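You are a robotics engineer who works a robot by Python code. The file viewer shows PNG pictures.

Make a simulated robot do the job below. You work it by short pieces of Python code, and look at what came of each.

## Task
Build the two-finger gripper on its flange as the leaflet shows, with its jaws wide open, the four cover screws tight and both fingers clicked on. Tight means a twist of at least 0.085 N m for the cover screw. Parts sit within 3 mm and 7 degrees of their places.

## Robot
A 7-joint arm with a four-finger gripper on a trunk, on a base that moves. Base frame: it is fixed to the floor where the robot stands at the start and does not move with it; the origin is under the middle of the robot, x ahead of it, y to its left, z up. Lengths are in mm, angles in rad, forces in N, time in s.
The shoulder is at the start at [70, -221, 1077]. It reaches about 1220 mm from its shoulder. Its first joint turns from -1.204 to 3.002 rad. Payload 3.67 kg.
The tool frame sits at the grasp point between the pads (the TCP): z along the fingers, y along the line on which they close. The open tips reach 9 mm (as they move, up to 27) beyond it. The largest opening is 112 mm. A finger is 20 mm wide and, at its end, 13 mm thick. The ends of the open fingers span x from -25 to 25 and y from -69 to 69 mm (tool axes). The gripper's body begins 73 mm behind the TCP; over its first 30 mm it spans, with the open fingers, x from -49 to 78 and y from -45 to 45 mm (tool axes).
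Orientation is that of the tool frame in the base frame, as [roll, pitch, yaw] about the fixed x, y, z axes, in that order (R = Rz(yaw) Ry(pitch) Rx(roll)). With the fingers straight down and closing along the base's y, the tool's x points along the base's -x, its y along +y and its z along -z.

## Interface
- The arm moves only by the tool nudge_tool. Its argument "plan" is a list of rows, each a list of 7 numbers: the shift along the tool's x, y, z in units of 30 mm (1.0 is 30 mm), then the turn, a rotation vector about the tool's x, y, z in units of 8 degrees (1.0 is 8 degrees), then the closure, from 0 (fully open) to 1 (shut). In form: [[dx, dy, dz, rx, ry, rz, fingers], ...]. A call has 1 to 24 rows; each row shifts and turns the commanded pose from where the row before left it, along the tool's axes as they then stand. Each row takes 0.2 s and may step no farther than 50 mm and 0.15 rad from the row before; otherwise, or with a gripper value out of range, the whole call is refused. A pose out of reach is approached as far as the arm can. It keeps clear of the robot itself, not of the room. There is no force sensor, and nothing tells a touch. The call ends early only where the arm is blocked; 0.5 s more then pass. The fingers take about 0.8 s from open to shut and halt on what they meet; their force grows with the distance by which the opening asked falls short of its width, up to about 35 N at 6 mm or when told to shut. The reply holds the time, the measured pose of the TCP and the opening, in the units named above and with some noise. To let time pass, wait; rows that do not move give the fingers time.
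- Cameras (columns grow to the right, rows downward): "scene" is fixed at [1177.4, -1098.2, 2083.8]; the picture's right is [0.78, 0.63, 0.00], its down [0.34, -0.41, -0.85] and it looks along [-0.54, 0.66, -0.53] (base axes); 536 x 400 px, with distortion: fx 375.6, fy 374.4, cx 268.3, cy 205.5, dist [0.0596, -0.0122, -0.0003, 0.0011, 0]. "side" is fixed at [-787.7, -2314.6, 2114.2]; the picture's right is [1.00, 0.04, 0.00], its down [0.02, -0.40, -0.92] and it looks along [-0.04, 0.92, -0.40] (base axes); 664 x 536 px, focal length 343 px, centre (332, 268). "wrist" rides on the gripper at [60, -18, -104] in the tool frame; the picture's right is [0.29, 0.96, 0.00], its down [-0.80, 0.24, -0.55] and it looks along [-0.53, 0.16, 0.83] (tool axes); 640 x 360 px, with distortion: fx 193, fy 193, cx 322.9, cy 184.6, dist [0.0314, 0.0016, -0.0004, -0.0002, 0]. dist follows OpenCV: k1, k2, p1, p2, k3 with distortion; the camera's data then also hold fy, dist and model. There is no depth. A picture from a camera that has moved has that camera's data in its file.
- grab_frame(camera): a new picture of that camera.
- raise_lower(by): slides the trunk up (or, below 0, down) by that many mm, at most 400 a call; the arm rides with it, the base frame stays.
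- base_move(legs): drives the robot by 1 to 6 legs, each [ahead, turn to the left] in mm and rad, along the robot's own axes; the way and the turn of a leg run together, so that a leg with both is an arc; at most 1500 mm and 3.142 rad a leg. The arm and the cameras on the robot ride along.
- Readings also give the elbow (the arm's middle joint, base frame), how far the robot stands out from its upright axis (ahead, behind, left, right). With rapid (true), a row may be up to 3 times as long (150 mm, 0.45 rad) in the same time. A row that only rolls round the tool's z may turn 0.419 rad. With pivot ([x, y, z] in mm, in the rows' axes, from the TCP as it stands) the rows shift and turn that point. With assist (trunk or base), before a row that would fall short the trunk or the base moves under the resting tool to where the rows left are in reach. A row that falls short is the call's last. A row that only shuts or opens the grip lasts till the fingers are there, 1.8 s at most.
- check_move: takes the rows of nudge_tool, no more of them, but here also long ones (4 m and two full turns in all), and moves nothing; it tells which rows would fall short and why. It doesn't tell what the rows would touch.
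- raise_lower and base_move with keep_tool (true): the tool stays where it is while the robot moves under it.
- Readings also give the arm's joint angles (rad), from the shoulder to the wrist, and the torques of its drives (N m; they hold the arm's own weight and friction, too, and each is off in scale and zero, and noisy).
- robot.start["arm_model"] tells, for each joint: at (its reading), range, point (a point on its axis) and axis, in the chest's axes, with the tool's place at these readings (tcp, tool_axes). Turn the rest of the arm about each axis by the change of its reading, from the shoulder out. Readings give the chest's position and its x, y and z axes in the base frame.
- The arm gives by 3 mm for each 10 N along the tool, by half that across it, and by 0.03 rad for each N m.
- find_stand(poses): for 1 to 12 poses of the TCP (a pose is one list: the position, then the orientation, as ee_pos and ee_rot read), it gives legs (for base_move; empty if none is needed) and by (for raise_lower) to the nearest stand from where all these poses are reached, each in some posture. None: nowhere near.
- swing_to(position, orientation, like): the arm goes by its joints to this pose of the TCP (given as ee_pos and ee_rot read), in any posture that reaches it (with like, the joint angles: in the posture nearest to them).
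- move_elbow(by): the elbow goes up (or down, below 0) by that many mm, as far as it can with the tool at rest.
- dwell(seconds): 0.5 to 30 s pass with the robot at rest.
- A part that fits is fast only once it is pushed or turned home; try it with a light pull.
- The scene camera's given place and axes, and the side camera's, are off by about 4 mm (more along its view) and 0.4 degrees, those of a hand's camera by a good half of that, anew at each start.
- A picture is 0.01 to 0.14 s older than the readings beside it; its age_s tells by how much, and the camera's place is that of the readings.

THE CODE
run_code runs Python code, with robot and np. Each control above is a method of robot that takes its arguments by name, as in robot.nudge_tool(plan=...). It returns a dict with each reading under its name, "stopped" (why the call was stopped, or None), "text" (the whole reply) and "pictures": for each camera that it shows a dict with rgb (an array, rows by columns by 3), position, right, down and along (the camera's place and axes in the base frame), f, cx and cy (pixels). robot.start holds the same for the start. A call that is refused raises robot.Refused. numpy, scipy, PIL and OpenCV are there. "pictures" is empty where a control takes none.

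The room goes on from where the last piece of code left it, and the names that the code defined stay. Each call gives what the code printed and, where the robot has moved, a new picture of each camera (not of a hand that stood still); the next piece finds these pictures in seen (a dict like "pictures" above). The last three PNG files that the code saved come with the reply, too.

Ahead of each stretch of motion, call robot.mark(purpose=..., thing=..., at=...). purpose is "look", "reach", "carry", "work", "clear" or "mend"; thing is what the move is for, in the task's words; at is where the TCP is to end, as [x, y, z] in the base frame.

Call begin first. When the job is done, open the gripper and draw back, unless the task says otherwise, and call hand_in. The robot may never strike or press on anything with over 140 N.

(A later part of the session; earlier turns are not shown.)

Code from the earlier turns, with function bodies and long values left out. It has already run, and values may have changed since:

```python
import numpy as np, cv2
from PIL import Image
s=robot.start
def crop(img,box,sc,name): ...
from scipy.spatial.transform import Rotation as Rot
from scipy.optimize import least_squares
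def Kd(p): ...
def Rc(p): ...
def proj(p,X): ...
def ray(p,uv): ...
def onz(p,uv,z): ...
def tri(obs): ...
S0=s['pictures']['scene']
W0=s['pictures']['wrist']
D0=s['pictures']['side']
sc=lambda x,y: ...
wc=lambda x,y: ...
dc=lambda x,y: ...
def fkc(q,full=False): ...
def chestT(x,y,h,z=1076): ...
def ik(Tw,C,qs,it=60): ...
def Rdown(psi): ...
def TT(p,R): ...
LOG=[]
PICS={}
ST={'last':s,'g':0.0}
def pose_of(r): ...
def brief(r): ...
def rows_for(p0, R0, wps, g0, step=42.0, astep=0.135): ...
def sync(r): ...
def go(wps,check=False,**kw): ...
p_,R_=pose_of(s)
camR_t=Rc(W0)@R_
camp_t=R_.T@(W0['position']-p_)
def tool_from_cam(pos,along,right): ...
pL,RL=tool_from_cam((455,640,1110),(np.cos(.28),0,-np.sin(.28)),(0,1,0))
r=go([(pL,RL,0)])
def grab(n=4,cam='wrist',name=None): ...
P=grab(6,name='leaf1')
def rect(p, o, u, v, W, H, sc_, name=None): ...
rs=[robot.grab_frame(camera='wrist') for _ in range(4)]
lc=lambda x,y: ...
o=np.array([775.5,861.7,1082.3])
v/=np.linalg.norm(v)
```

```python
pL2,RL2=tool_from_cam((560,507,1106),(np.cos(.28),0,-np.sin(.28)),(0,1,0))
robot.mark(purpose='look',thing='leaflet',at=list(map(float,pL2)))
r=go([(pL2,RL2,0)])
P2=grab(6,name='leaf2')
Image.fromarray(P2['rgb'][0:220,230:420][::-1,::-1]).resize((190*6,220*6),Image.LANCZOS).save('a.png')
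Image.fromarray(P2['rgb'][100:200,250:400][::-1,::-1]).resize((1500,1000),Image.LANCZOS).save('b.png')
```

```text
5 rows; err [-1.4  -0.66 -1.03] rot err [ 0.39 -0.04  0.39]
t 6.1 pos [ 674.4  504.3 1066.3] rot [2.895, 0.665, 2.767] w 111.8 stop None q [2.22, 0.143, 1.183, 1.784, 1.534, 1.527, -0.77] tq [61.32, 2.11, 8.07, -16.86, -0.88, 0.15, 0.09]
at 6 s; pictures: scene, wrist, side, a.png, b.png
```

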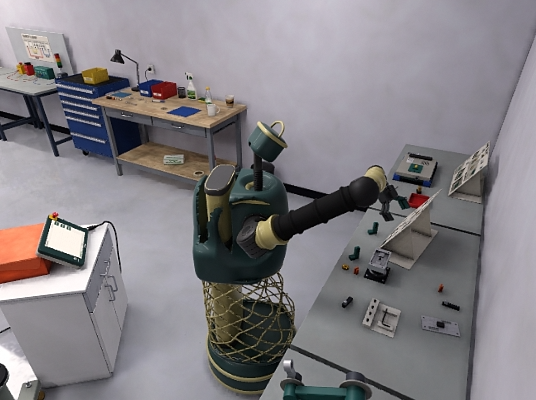

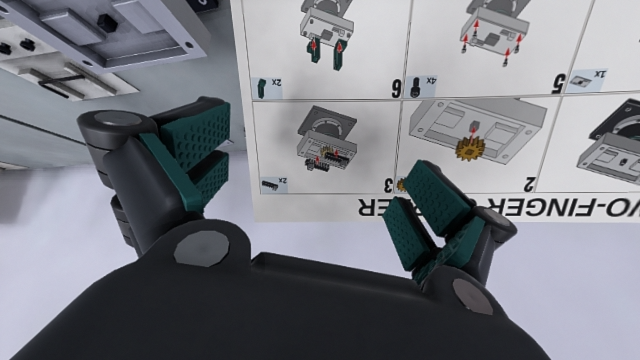

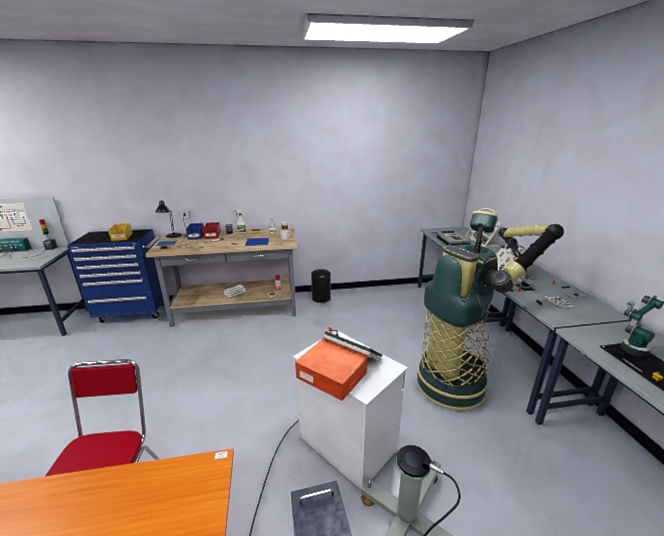

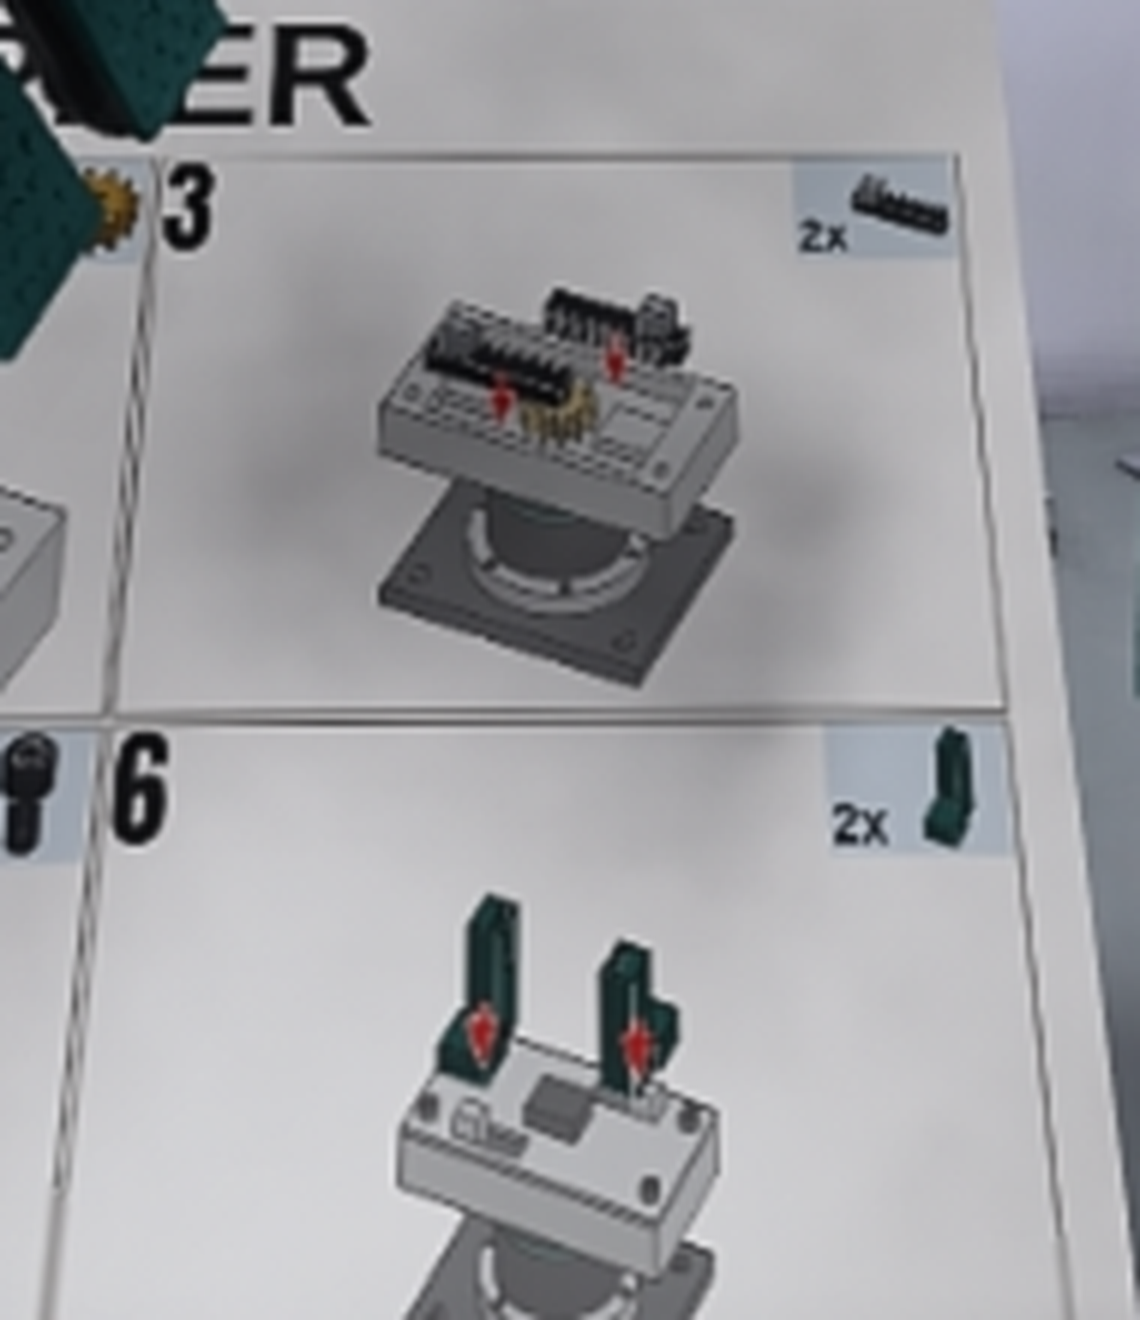

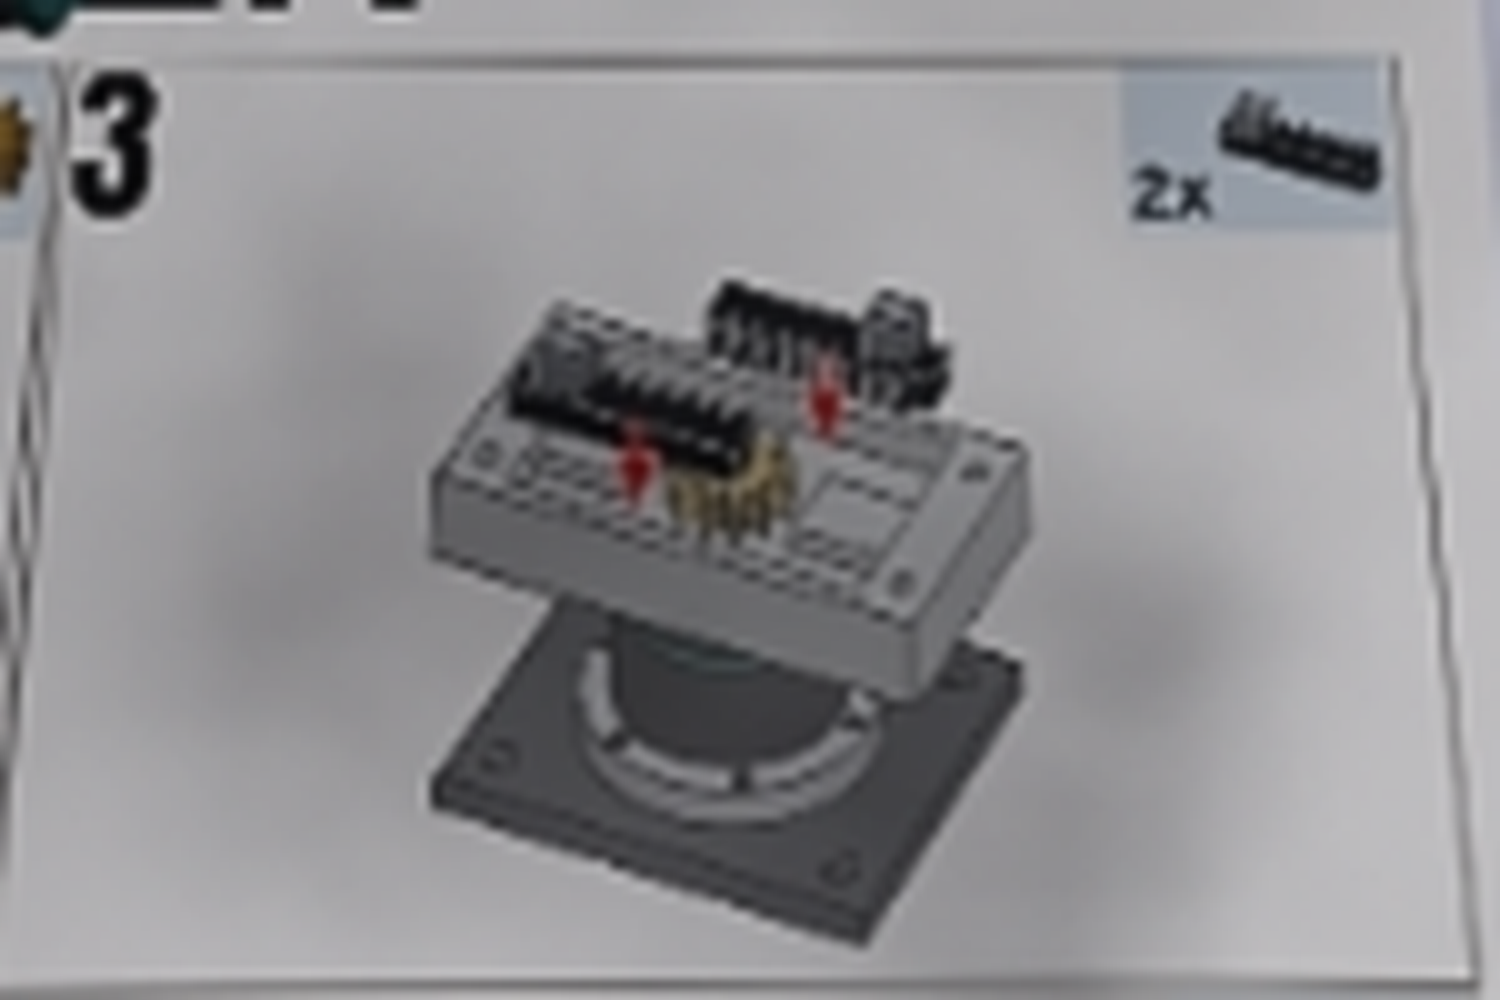

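```python
def zoom(p,box,sc_,name,flip=False,gain=1.0,gamma=1.0):
    x0,y0,x1,y1=box;im=p['rgb'][y0:y1,x0:x1].astype(float)
    im=np.clip(255*(im*gain/255)**gamma,0,255).astype(np.uint8)
    if flip:im=im[::-1,::-1]
    im=Image.fromarray(np.ascontiguousarray(im)).resize((int((x1-x0)*sc_),int((y1-y0)*sc_)),Image.LANCZOS)
    if name:im.save(name)
    return im
zoom(P2,(400,0,640,200),6,'a.png',True)
zoom(P2,(0,0,240,110),6,'b.png',True)
zoom(P,(0,0,170,130),8,'c.png',True,gamma=.8)
```

```text
at 6 s; pictures: a.png, b.png, c.png
```

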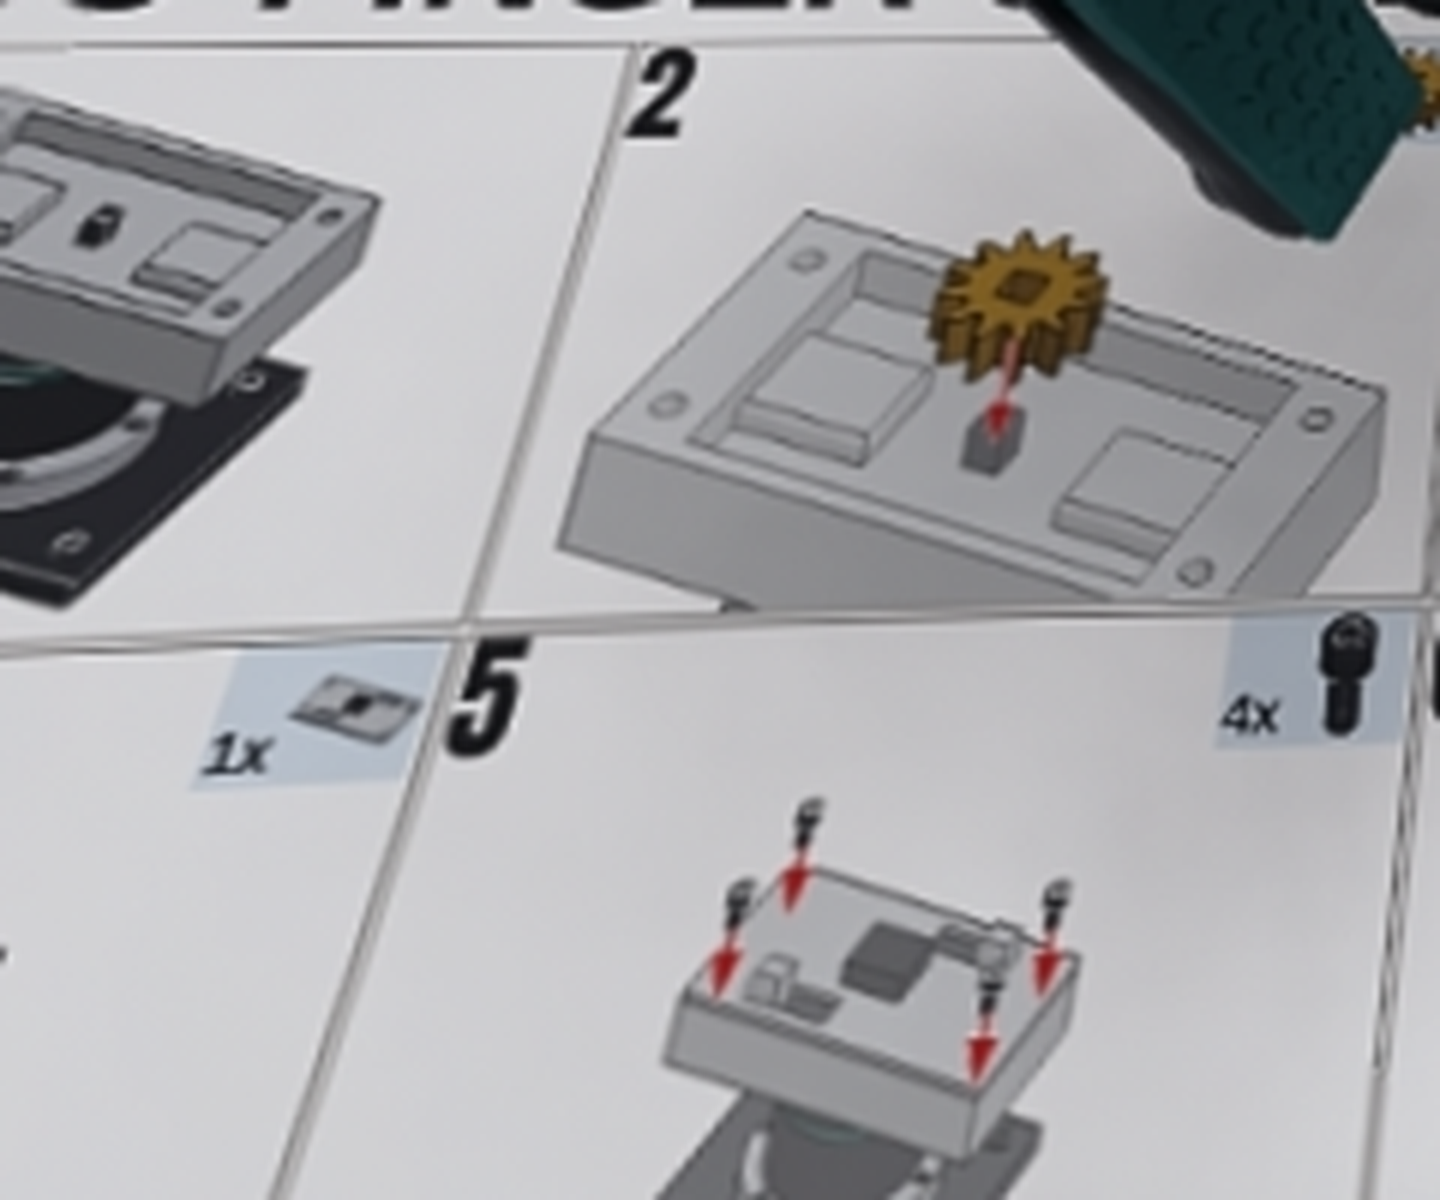

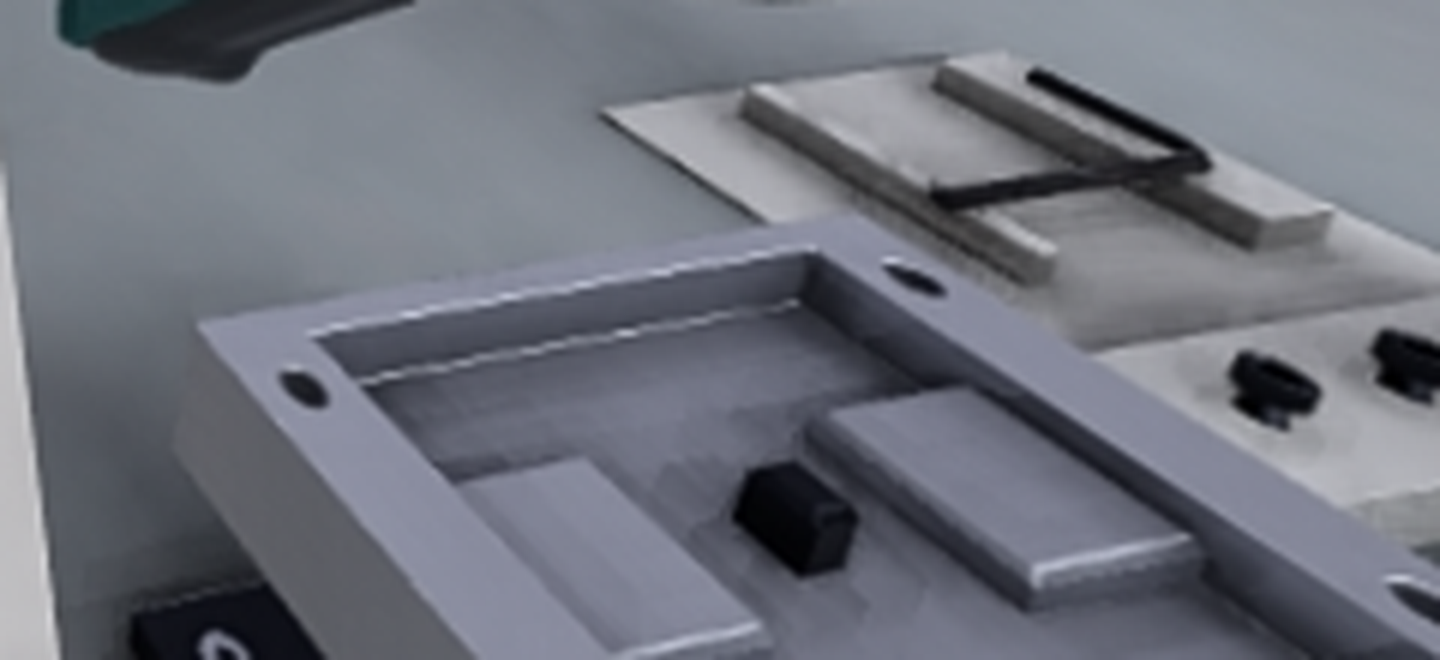

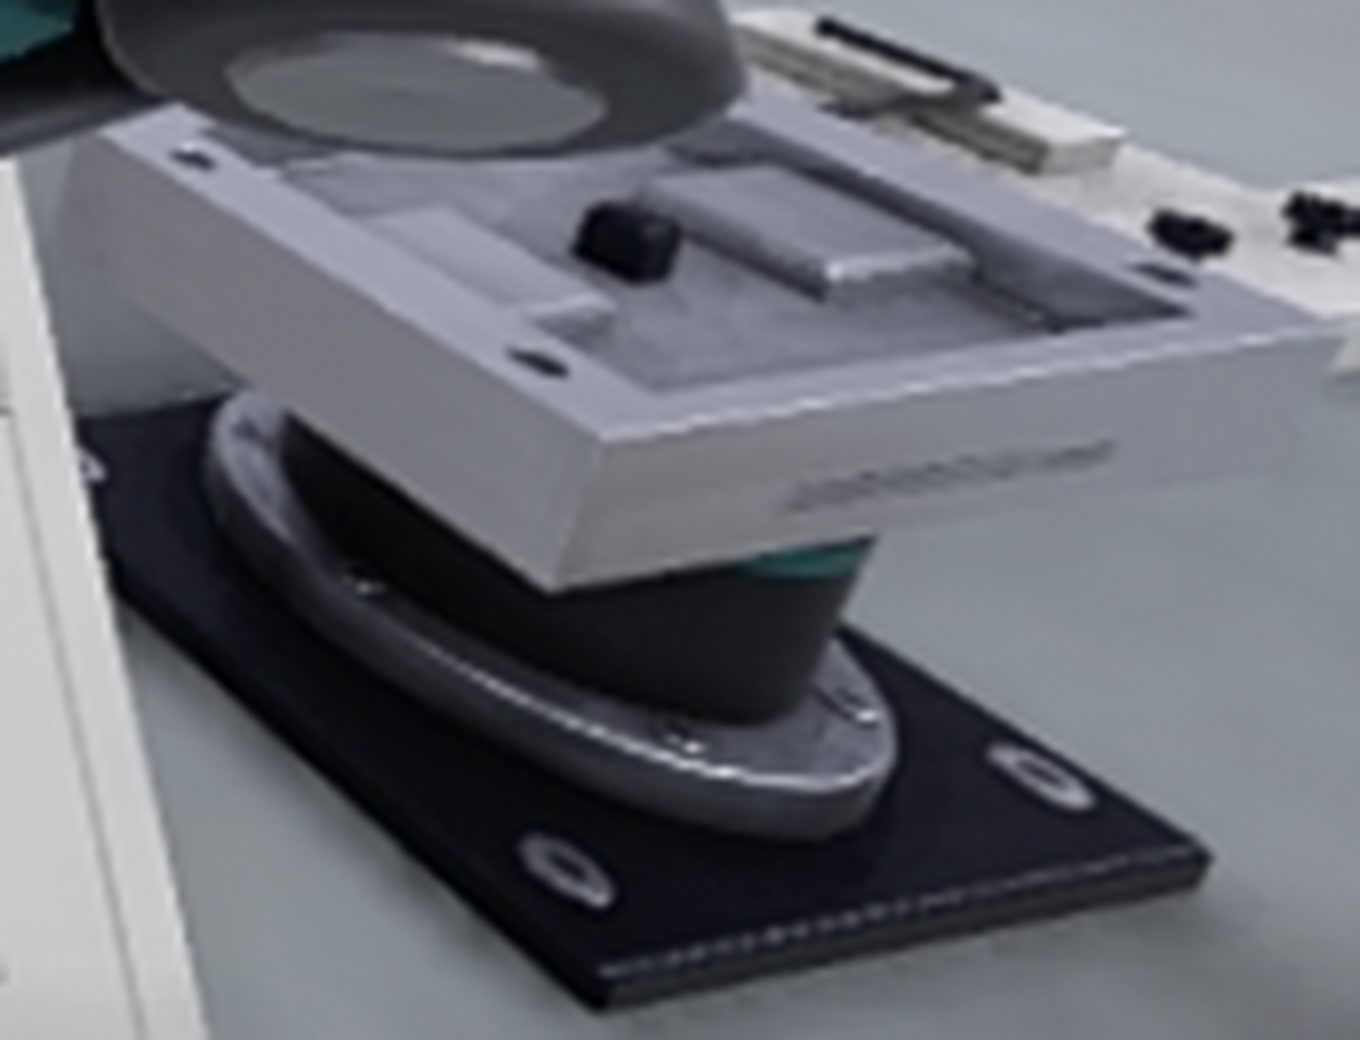

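```python
def zc(box,sc_,flip=False):
    x0,y0,x1,y1=box
    if flip:return lambda x,y:(x1-x/sc_-.5,y1-y/sc_-.5)
    return lambda x,y:(x0+x/sc_-.5,y0+y/sc_-.5)
b2=zc((0,0,240,110),6,True);c1=zc((0,0,170,130),8,True);sb=zc((330,225,470,345),8)
print('holeA',tri([(P2,b2(305,388)),(P,c1(195,158))]))
print('holeC',tri([(P2,b2(1420,597)),(P,c1(1165,272))]))
print('holeA',tri([(P2,b2(305,388)),(P,c1(195,158)),(S0,sb(468,220))]))
print('cornA',tri([(P2,b2(197,322)),(P,c1(95,135)),(S0,sb(492,215))]))
print('cornB',tri([(P2,b2(850,210)),(S0,sb(438,355))]))
print('cornD',tri([(W0,wc(392,437)),(P,c1(607,440)),(S0,sb(365,183))]))
print('cornC',tri([(P,c1(1355,330)),(S0,sb(307,316))]))
print('holeD',tri([(W0,wc(371,455)),(P,c1(540,362))]))
print('base corner',tri([(W0,wc(390,292)),(P,c1(600,975))]))
print('base corner',tri([(W0,wc(187,280)),(P,c1(1208,855))]))
print('shaft',tri([(P2,b2(833,513)),(P,c1(658,228))]))
print('screw1',tri([(P2,b2(1278,378)),(P,c1(1195,232)),(S0,sb(360,606))]))
print('key tip',tri([(P2,b2(1035,73)),(P,c1(823,22)),(S0,sb(478,812))]))
```

```text
holeA (array([707.61, 373.05, 918.57]), [array([-0.2, -0.2]), array([0.2, 0.1])])
holeC (array([688.02, 239.38, 916.06]), [array([-2.1, -0.8]), array([1.2, 0.2])])
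holeA (array([714.73, 372.18, 916.74]), [array([4.1, 5.4]), array([4.1, 2.2]), array([-2. ,  0.3])])
cornA (array([724.03, 383.9 , 917.03]), [array([3.2, 3.4]), array([4.6, 3.4]), array([-2.1,  0.5])])
cornB (array([754.62, 248.21, 917.9 ]), [array([8.2, 5.4]), array([-1.5,  0.1])])
cornD (array([651.98, 371.39, 916.36]), [array([-0.6,  0.7]), array([8. , 2.8]), array([-1.3, -0.1])])
cornC (array([681.39, 233.03, 917.68]), [array([10.6,  4.4]), array([-1.5, -0.1])])
holeD (array([660.24, 364.25, 919.91]), [array([ 0.1, -0.3]), array([0.3, 0.8])])
base corner (array([635.38, 357.57, 827.64]), [array([-0.2,  0.4]), array([-0.5, -1.5])])
base corner (array([658.43, 242.25, 828.23]), [array([-0.1,  0.3]), array([-0.4, -0.8])])
shaft (array([694.33, 307.16, 916.14]), [array([0.3, 0.2]), array([-0.2, -0.1])])
screw1 (array([780.01, 104.  , 853.03]), [array([-3. ,  4.7]), array([14.8,  1.6]), array([-2.9, -0.4])])
key tip (array([887.98,  26.04, 838.23]), [array([3.7, 1.8]), array([2.6, 1.2]), array([-2.1,  0. ])])
at 6 s; pictures: none, as the robot has not moved
```

```python
def slerp(Ra,Rb,t):return Ra@Rot.from_rotvec(Rot.from_matrix(Ra.T@Rb).as_rotvec()*t).as_matrix()
D=np.radians
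Rh=Rdown(D(-5.7))
robot.mark(purpose='reach',thing='pinion',at=[710,318,975])
r=go([((662,370,1055),slerp(ST['R'],Rh,.65),0),((710,318,975),Rh,0)])
H1=grab(6,name='H1')
zoom(H1,(210,30,430,190),7,'a.png')
zoom(H1,(150,0,500,100),4,'b.png')
```

```text
7 rows; err [-1.2  2.2 -0.2] rot err [ 0.2  -0.08  0.11]
t 8.0 pos [708.8 320.2 974.8] rot [3.138, 0.001, 3.044] w 111.8 stop None q [2.016, 0.642, 1.272, 1.962, 1.888, 1.419, -1.251] tq [60.37, -5.93, 9.54, -10.2, -0.23, -0.27, 0.1]
at 8 s; pictures: scene, wrist, side, a.png, b.png
```

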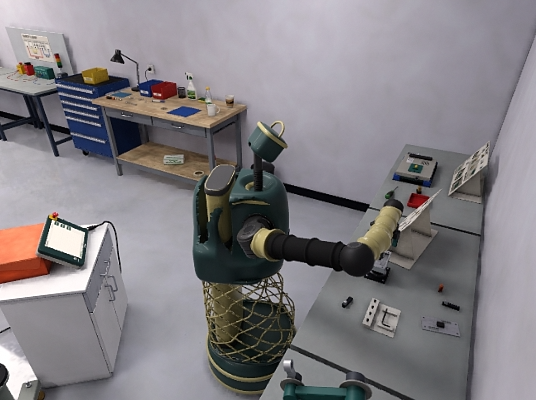

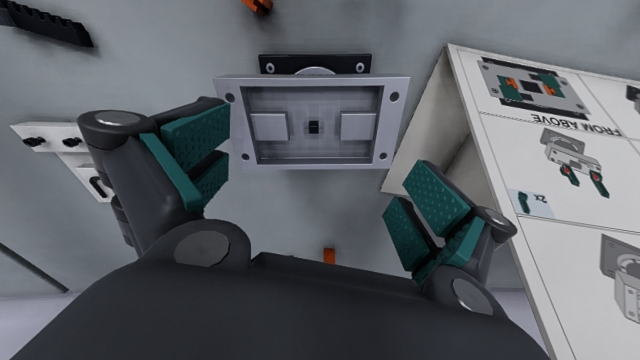

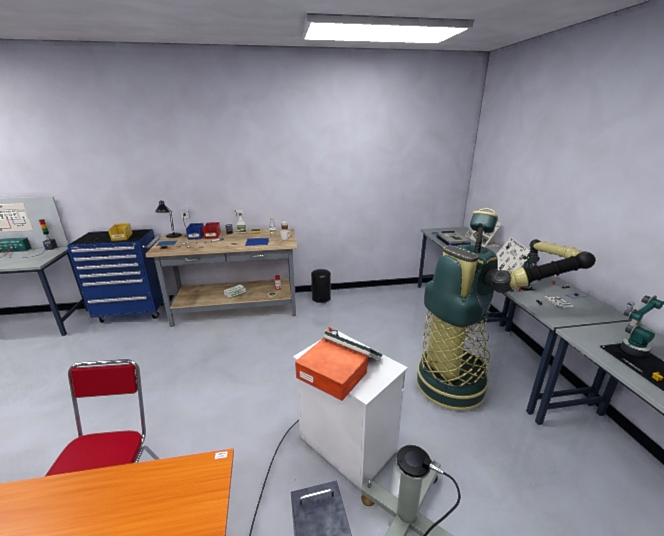

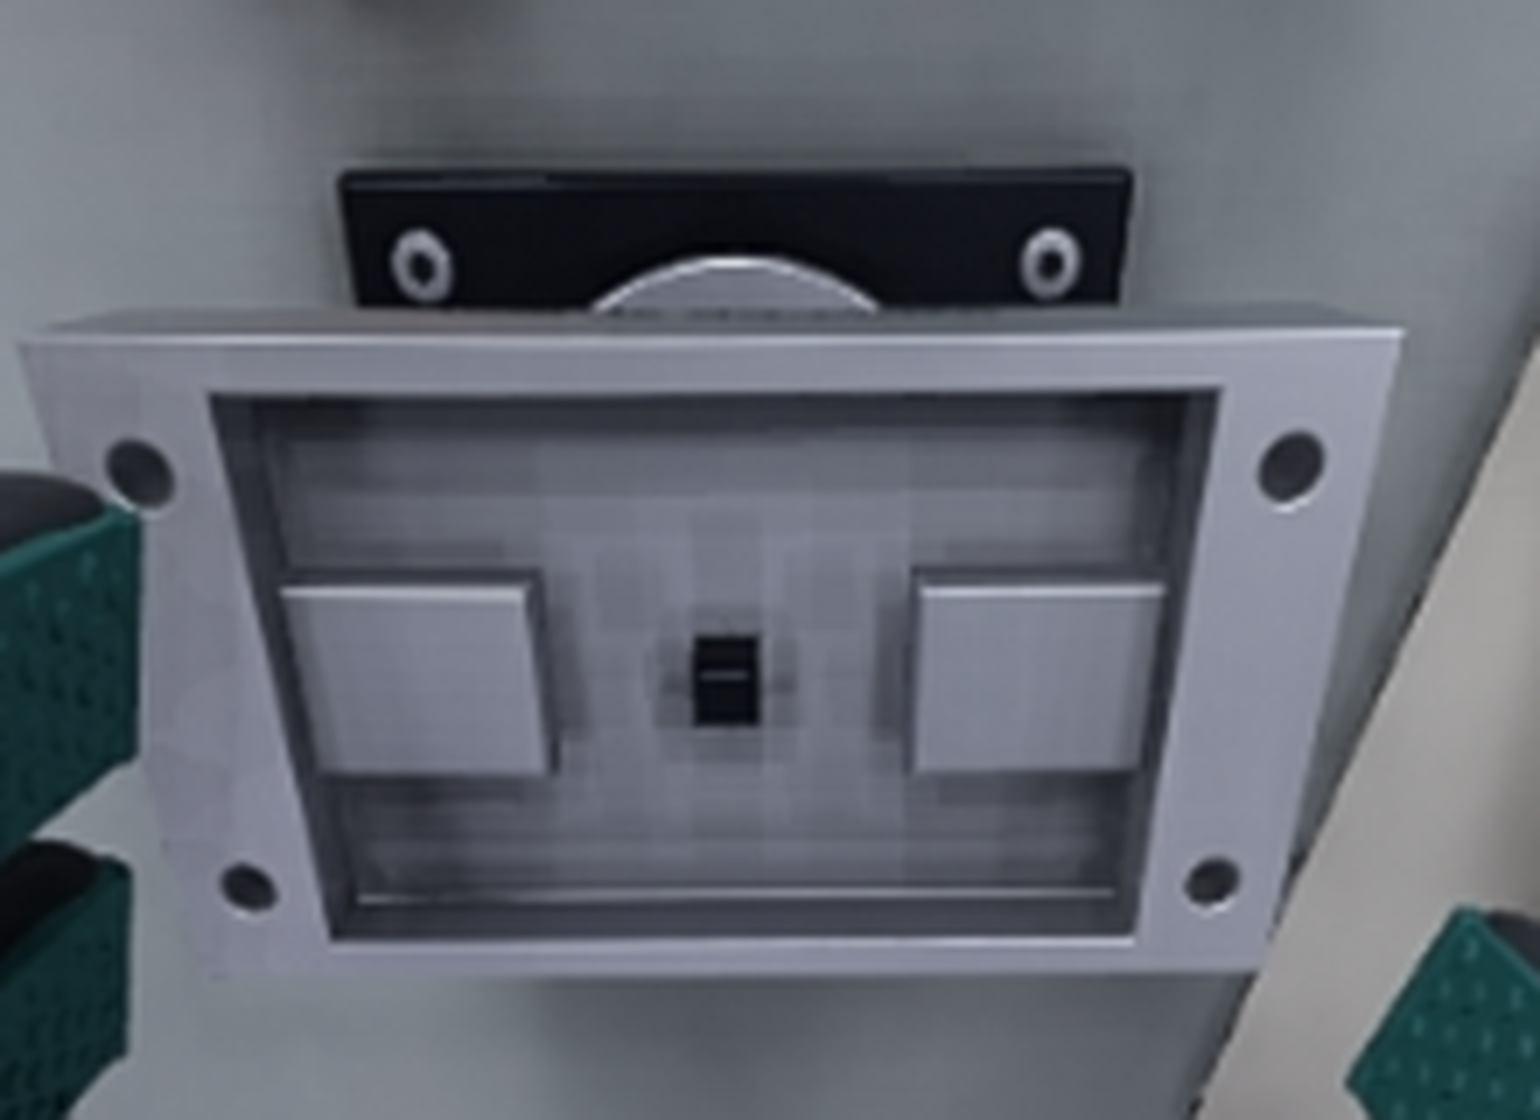

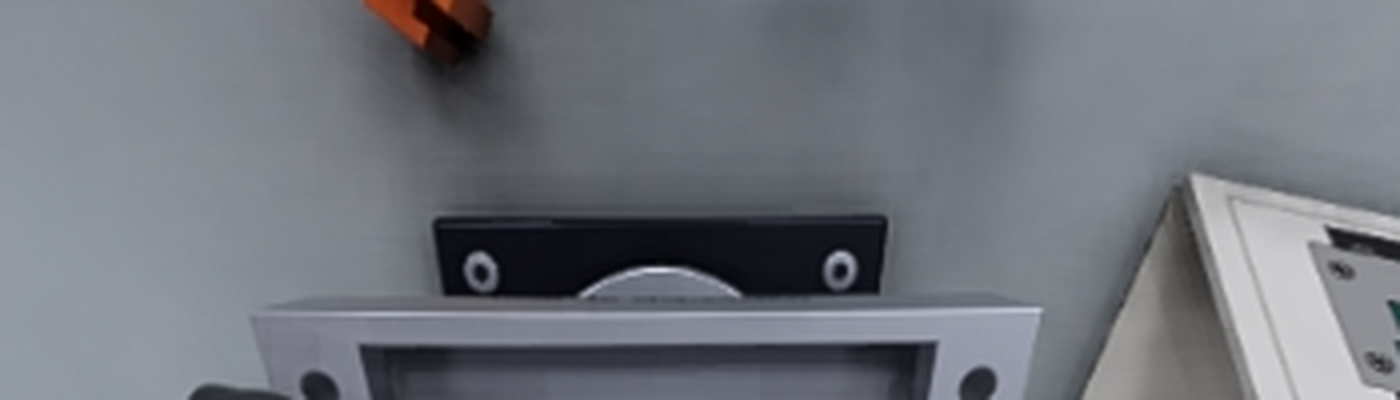

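```python
for r in [s]+LOG:
    p_,R_=pose_of(r);w=r['pictures'].get('wrist')
    if w is None: print('no pic');continue
    print(R_.T@(w['position']-p_),(Rot.from_matrix((Rc(w)@R_).T@camR_t).as_rotvec()*57.3), w['position'],w['age_s'])
print(PICS['leaf1']['position'],PICS['leaf2']['position'],H1['position'],seen['wrist']['position'])
for i in range(3):
    x=robot.grab_frame(camera='wrist')['pictures']['wrist'];print(x['position'],x['right']*100,x['along']*100,x['age_s'])
```

```text
[  61.29  -16.5  -104.31] [0. 0. 0.] [ 230.2  314.4 1248.4] 0.04
no pic
no pic
no pic
[ 453.5  637.2 1110.4] [ 558.4  502.9 1104.8] [ 646.5  307.4 1077.9] [ 646.5  307.4 1077.9]
[ 646.5  307.4 1077.9] [-19.43  98.09   0.11] [ 54.56  10.9  -83.1 ] 0.033
[ 646.5  307.4 1077.9] [-19.43  98.09   0.11] [ 54.56  10.9  -83.1 ] 0.033
[ 646.5  307.4 1077.9] [-19.43  98.09   0.11] [ 54.56  10.9  -83.1 ] 0.033
at 8 s; pictures: none, as the robot has not moved
```

```python
h1=zc((210,30,430,190),7)
def fixcam(p,c):
    # c: mount error (dx,dy,dz in camera axes, rotvec in camera axes)
    q=dict(p);R=Rc(p);q['position']=np.array(p['position'])+R.T@c[:3]
    R2=Rot.from_rotvec(c[3:6]).as_matrix()@R;q['right'],q['down'],q['along']=R2;return q
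def HF(cx,cy,cz,yaw):
    # housing frame: u = long axis (about +y base), w = short axis (about +x base)
    T=np.eye(4);T[:3,:3]=Rot.from_euler('z',yaw).as_matrix();T[:3,3]=[cx,cy,cz];return T
def ap(T,X):return np.atleast_2d(np.array(X,float))@T[:3,:3].T+T[:3,3]
names=['cx','cy','cz','yaw','hx','hy','ox','oy','px','py','pd','bx','by','bz','sz','sw']
x0=dict(cx=697,cy=306,cz=918,yaw=D(11),hx=24,hy=62,ox=37,oy=70,px=32,py=52,pd=13,bx=13,by=23,bz=6,sz=2,sw=3)
def hp(m):
    return dict(hA=(m['hx'],m['hy'],0),hB=(m['hx'],-m['hy'],0),hC=(-m['hx'],-m['hy'],0),hD=(-m['hx'],m['hy'],0),
      oA=(m['ox'],m['oy'],0),oB=(m['ox'],-m['oy'],0),oC=(-m['ox'],-m['oy'],0),oD=(-m['ox'],m['oy'],0),
      pA=(m['px'],m['py'],0),pB=(m['px'],-m['py'],0),pC=(-m['px'],-m['py'],0),pD=(-m['px'],m['py'],0),
      fA=(m['px'],m['py'],-m['pd']),fB=(m['px'],-m['py'],-m['pd']),
      bA=(m['bx'],m['by'],-m['bz']),bB=(m['bx'],-m['by'],-m['bz']),bC=(-m['bx'],-m['by'],-m['bz']),bD=(-m['bx'],m['by'],-m['bz']),
      eA=(m['bx'],m['py'],-m['bz']),eB=(m['bx'],-m['py'],-m['bz']),eC=(-m['bx'],-m['py'],-m['bz']),eD=(-m['bx'],m['py'],-m['bz']),
      bCf=(-m['bx'],-m['by'],-m['pd']),st=(0,0,-m['sz']))
obs=[('H1',k,h1(*v)) for k,v in dict(hA=(1212,884),hB=(249,888),hC=(140,474),hD=(1291,469),oC=(18,342),oD=(1404,331),oA=(1262,973),pC=(207,392),pD=(1224,386),pA=(1136,937),pB=(329,940),fB=(358,897),fA=(1115,890),bC=(527,588),bD=(920,587),bB=(553,772),bA=(915,771),eC=(280,590),eD=(1164,585),eB=(322,773),eA=(1139,770),st=(726,699)).items()]
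obs+=[('P2',k,b2(*v)) for k,v in dict(hA=(305,388),hB=(915,278),hC=(1420,597),oA=(197,322),pA=(312,337),pB=(817,250),fB=(800,303),bC=(1035,575),bCf=(1028,608),eC=(1198,537),eB=(968,387),bB=(825,412),bA=(580,457),bD=(762,627),st=(835,513)).items()]
obs+=[('P',k,c1(*v)) for k,v in dict(hA=(195,158),hD=(540,362),hC=(1165,272),oD=(607,438),pC=(1198,312),pD=(640,392),bC=(830,268),eC=(972,255),st=(658,228)).items()]
obs+=[('W0',k,wc(*v)) for k,v in dict(hD=(371,455),oD=(392,437)).items()]
VW={'H1':H1,'P2':P2,'P':P,'W0':W0}
def resid(x,show=False):
    m=dict(zip(names,x[:16]));c=x[16:22];T=HF(m['cx'],m['cy'],m['cz'],m['yaw']);pp=hp(m);out=[]
    cams={k:fixcam(v,c+x[22+6*i:28+6*i]) for i,(k,v) in enumerate(VW.items())}
    for v,k,uv in obs:
        e=proj(cams[v],ap(T,pp[k]))[0]-uv;out+=list(e/.4)
        if show:print(v,k,e)
    out+=list(c[:3]/2)+list(c[3:]/D(.25))+[m['sw']-3]
    for i in range(len(VW)):out+=list(x[22+6*i:25+6*i]/.5)+list(x[25+6*i:28+6*i]/.002)
    return np.array(out)
sol=least_squares(resid,np.r_[[x0[k] for k in names],np.zeros(30)],x_scale='jac');resid(sol.x,True)
cov=np.linalg.inv(sol.jac.T@sol.jac);sd=np.sqrt(np.diag(cov))
HM=dict(zip(names,sol.x));print({k:(round(v,2),round(e,2)) for (k,v),e in zip(HM.items(),sd)},np.degrees(HM['yaw']));print(sol.x[16:19],np.degrees(sol.x[19:22]),sd[16:19],np.degrees(sd[19:22]));print(sol.x[22:].reshape(-1,6)*[1,1,1,57,57,57])
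```

```text
H1 hA [ 0.16 -0.39]
H1 hB [ 0.08 -0.24]
H1 hC [0.47 0.77]
H1 hD [-0.18  0.66]
H1 oC [-0.07 -0.66]
H1 oD [ 0.08 -0.06]
H1 oA [ 0.17 -0.34]
H1 pC [0.32 0.98]
H1 pD [-0.85  1.12]
H1 pA [-0.28 -0.18]
H1 pB [ 0.52 -0.  ]
H1 fB [ 0.13 -0.07]
H1 fA [-0.05  0.36]
H1 bC [-0.22  0.01]
H1 bD [ 0.33 -0.14]
H1 bB [-0.9  -0.09]
H1 bA [-0.17 -0.23]
H1 eC [-0.75 -0.29]
H1 eD [ 1.23 -0.24]
H1 eB [-1.01 -0.17]
H1 eA [ 0.89 -0.37]
H1 st [ 0.02 -1.12]
P2 hA [-0.82 -0.23]
P2 hB [-0.17 -0.11]
P2 hC [-1.99 -0.99]
P2 oA [-0.38 -0.38]
P2 pA [-0.61  0.13]
P2 pB [0.19 0.4 ]
P2 fB [ 0.54 -0.05]
P2 bC [-0.23  0.33]
P2 bCf [0.86 0.45]
P2 eC [ 0.05 -0.49]
P2 eB [-0.27  0.08]
P2 bB [ 0.01 -0.27]
P2 bA [-0.79 -0.65]
P2 bD [-1.03 -0.74]
P2 st [5.13 2.7 ]
P hA [-0.47 -0.21]
P hD [0.36 0.33]
P hC [0.74 0.14]
P oD [0.04 0.14]
P pC [-0.27 -0.12]
P pD [-1.78 -0.02]
P bC [-0.78 -0.56]
P eC [-0.14  0.15]
P st [2.34 0.28]
W0 hD [ 0.31 -0.21]
W0 oD [-0.49  0.4 ]
{'cx': (np.float64(698.99), np.float64(1.31)), 'cy': (np.float64(309.72), np.float64(2.06)), 'cz': (np.float64(919.11), np.float64(1.34)), 'yaw': (np.float64(0.2), np.float64(0.0)), 'hx': (np.float64(23.49), np.float64(0.11)), 'hy': (np.float64(60.62), np.float64(0.27)), 'ox': (np.float64(36.35), np.float64(0.18)), 'oy': (np.float64(69.3), np.float64(0.33)), 'px': (np.float64(31.08), np.float64(0.14)), 'py': (np.float64(51.75), np.float64(0.23)), 'pd': (np.float64(12.72), np.float64(0.34)), 'bx': (np.float64(10.98), np.float64(0.07)), 'by': (np.float64(22.94), np.float64(0.16)), 'bz': (np.float64(6.49), np.float64(0.21)), 'sz': (np.float64(3.24), np.float64(0.37)), 'sw': (np.float64(3.0), np.float64(1.0))} 11.417993976060874
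[0.35 0.02 2.89] [ 0.16  0.09 -0.08] [1.94 1.26 1.24] [0.15 0.12 0.13]
[[-0.16 -0.44  0.2  -0.11  0.04 -0.01]
 [ 0.48  0.13  0.02  0.07  0.07 -0.08]
 [-0.19  0.19  0.01  0.01 -0.14  0.08]
 [-0.11  0.12 -0.05  0.06  0.05 -0.01]]
at 8 s; pictures: none, as the robot has not moved
```

```python
zoom(H1,(140,85,260,225),8,'a.png',gamma=.7)
zoom(H1,(370,150,490,290),8,'b.png',gamma=.7)
```

```text
at 8 s; pictures: a.png, b.png
```

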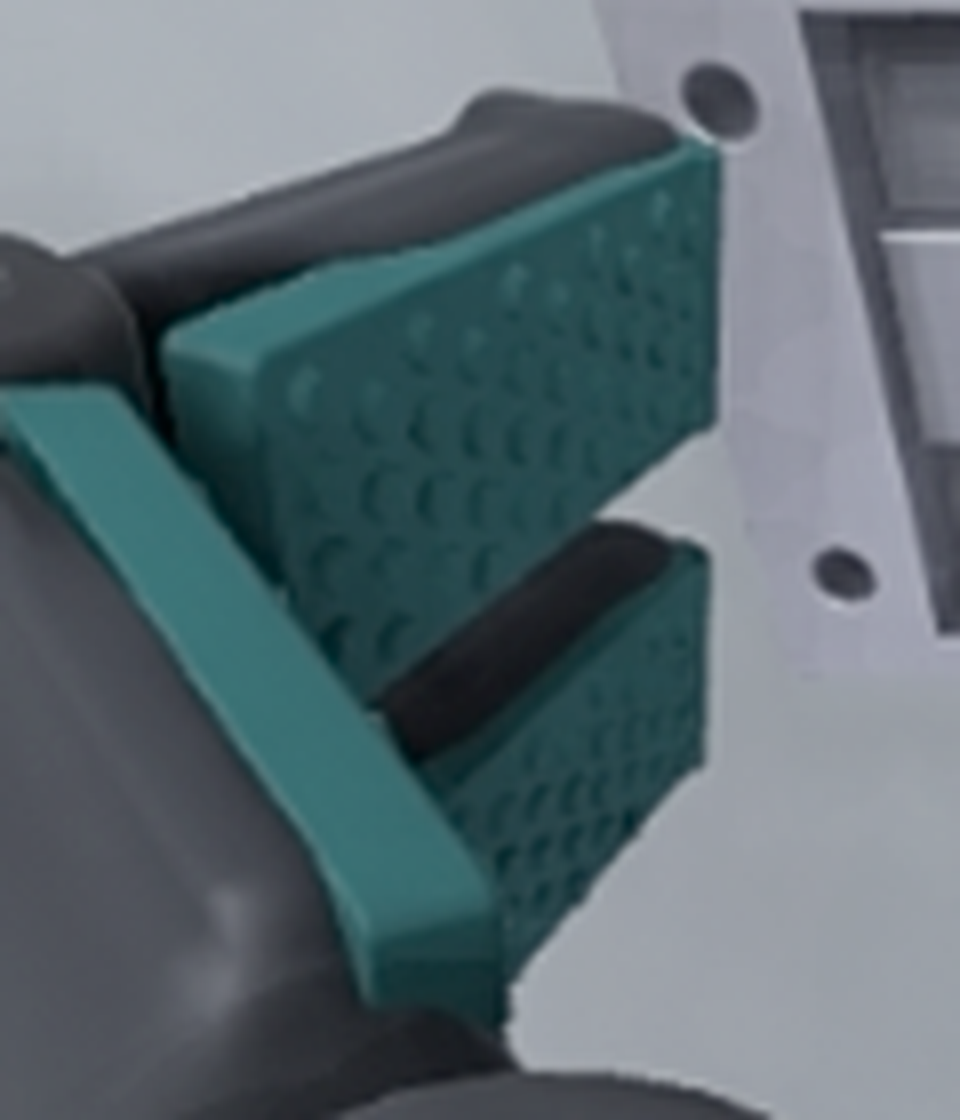

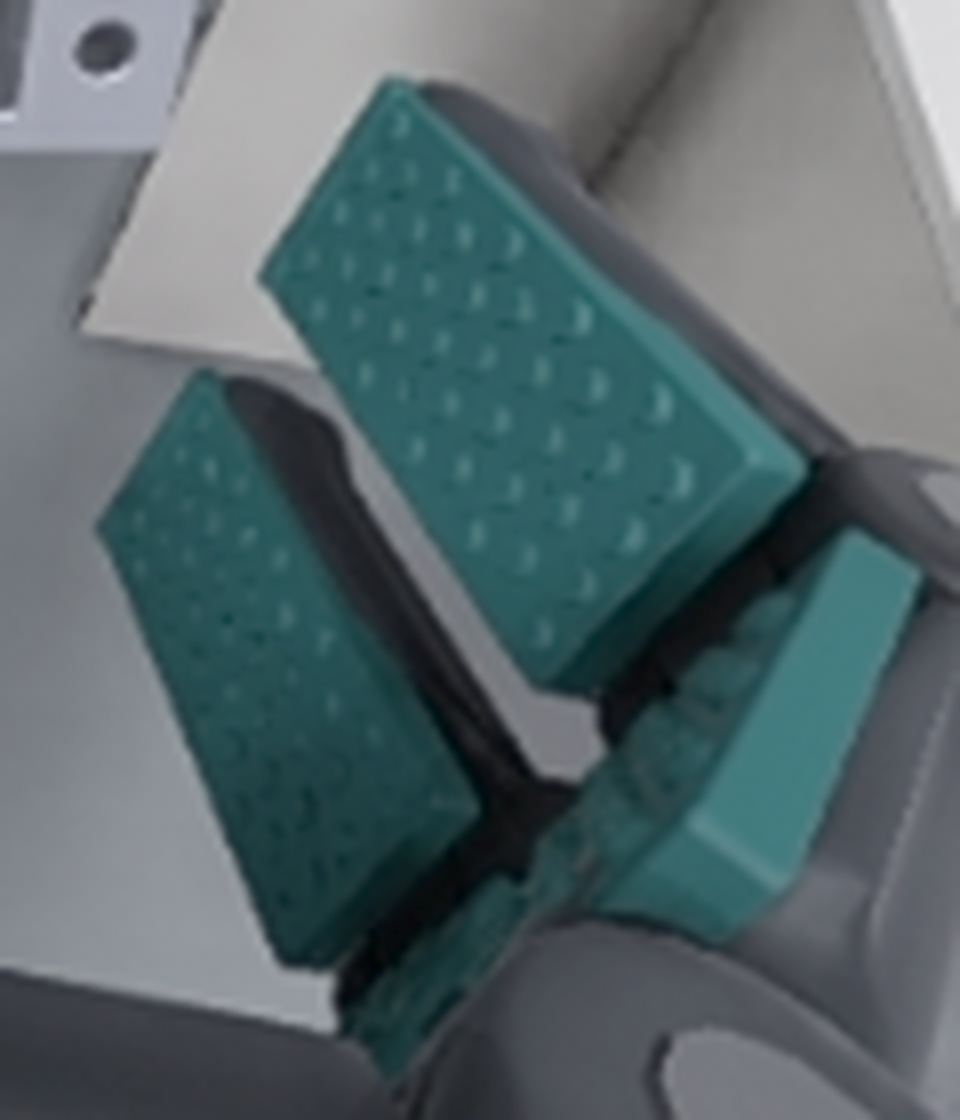

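```python
la=zc((140,85,260,225),8);lb=zc((370,150,490,290),8)
camp_n=np.array([60,-18,-104.])
CT=dict(H1);CT['position']=camp_n;CT['right'],CT['down'],CT['along']=camR_t
tips=[(la(722,147),(1,-1)),(la(718,428),(2,-1)),(la(710,549),(3,-1)),(la(706,766),(4,-1)),(lb(389,72),(1,1)),(lb(257,280),(2,1)),(lb(198,368),(3,1)),(lb(95,528),(4,1))]
def ony(p,uv,y):
    v=ray(p,uv)[0];o=np.array(p['position']);return o+v*(y-o[1])/v[1]
for uv,(k,sg) in tips:print(k,sg,ony(CT,uv,sg*55.9))
print('pad roots',ony(CT,la(258,368),-55.9),ony(CT,lb(755,460),55.9),ony(CT,lb(540,688),55.9),ony(CT,lb(280,965),55.9))
def f(x):
    c=fixcam(CT,x[:6]);out=[]
    for uv,(k,sg) in tips:
        X={1:x[6],2:x[7],3:-x[7],4:-x[6]}[k];out+=list((proj(c,[X,sg*55.9,x[8]])[0]-uv)/.3)
    return np.r_[out,x[:3]/2,x[3:6]/D(.25),(x[8]-9)/.5]
so=least_squares(f,[0,0,0,0,0,0,25,5,9]);print(so.x,np.degrees(so.x[3:6]),so.fun*.3,fixcam(CT,so.x[:6])['position'])
```

```text
1 -1 [ 27.7  -55.9   -1.75]
2 -1 [  8.91 -55.9   -1.23]
3 -1 [ -0.06 -55.9   -2.03]
4 -1 [-19.5  -55.9   -1.46]
1 1 [24.99 55.9   7.89]
2 1 [ 4.39 55.9   7.71]
3 1 [-5.84 55.9   8.07]
4 1 [-26.38  55.9    8.28]
pad roots [ 28.24 -55.9  -45.47] [ 25.02  55.9  -39.34] [  6.16  55.9  -39.23] [-24.21  55.9  -38.87]
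[ 1.63 -1.11  4.42  0.   -0.   -0.   24.86  4.93  8.73] [ 0.07 -0.07 -0.1 ] [ 0.09 -0.2  -0.27  0.2   0.31  0.18 -0.03 -0.26 -0.14  0.05 -0.15 -0.19  0.08  0.03  0.15  0.21  0.24 -0.17  0.66  0.08 -0.09 -0.12 -0.16] [ 59.01 -16.   -99.7 ]
at 8 s; pictures: none, as the robot has not moved
```

```python
CAL=so.x[:6].copy()
def tcp_of(p):
    R=Rc(p).T@camR_t;return np.array(p['position'])-R@camp_n,R
def yaw_of(R):return np.degrees(np.arctan2(-R[1,0],-R[0,0]))
SAMP=[]
def look(name,n=6):
    p=grab(n,name=name);c=fixcam(p,CAL);c['raw']=p;c['tcp'],c['R']=tcp_of(p);c['cmd']=(ST['p'].copy(),ST['R'].copy());c['read']=ST['last']
    pm,Rm=pose_of(ST['last']);SAMP.append((name,c['tcp'],pm,ST['p'].copy()))
    print(name,'cam-tcp',c['tcp'],'yaw',round(yaw_of(c['R']),2),'tilt',c['R'][:2,2]*57.3,'| -read',c['tcp']-pm,'| -cmd',c['tcp']-ST['p'])
    V[name]=c;return c
V={}
for k,p in [('H1',H1),('P2',P2),('P',P),('W0',W0)]:
    c=fixcam(p,CAL);c['raw']=p;c['tcp'],c['R']=tcp_of(p);V[k]=c
Rg=Rdown(D(11.4))
robot.mark(purpose='reach',thing='pinion',at=[570,247,885])
r=go([((615,272,965),slerp(ST['R'],Rg,.7),.25),((570,247,885),Rg,.47)])
G1=look('G1')
zoom(G1,(230,60,410,240),7,'a.png',gamma=.8)
```

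```text
6 rows; err [-0.7 -1.4 -1.4] rot err [ 0.01 -0.23 -0.25]
t 9.9 pos [569.3 245.6 883.6] rot [-3.141, 0.004, -2.947] w 59.2 stop None q [1.951, 0.675, 1.239, 2.337, 1.726, 1.309, -1.194] tq [53.8, -5.57, 8.51, -7.47, -0.08, -0.33, 0.19]
G1 cam-tcp [569.   246.53 882.75] yaw 11.15 tilt [ 0.12 -0.13] | -read [-0.3   0.93 -0.85] | -cmd [-1.   -0.47 -2.25]
at 10 s; pictures: scene, wrist, side, a.png
```

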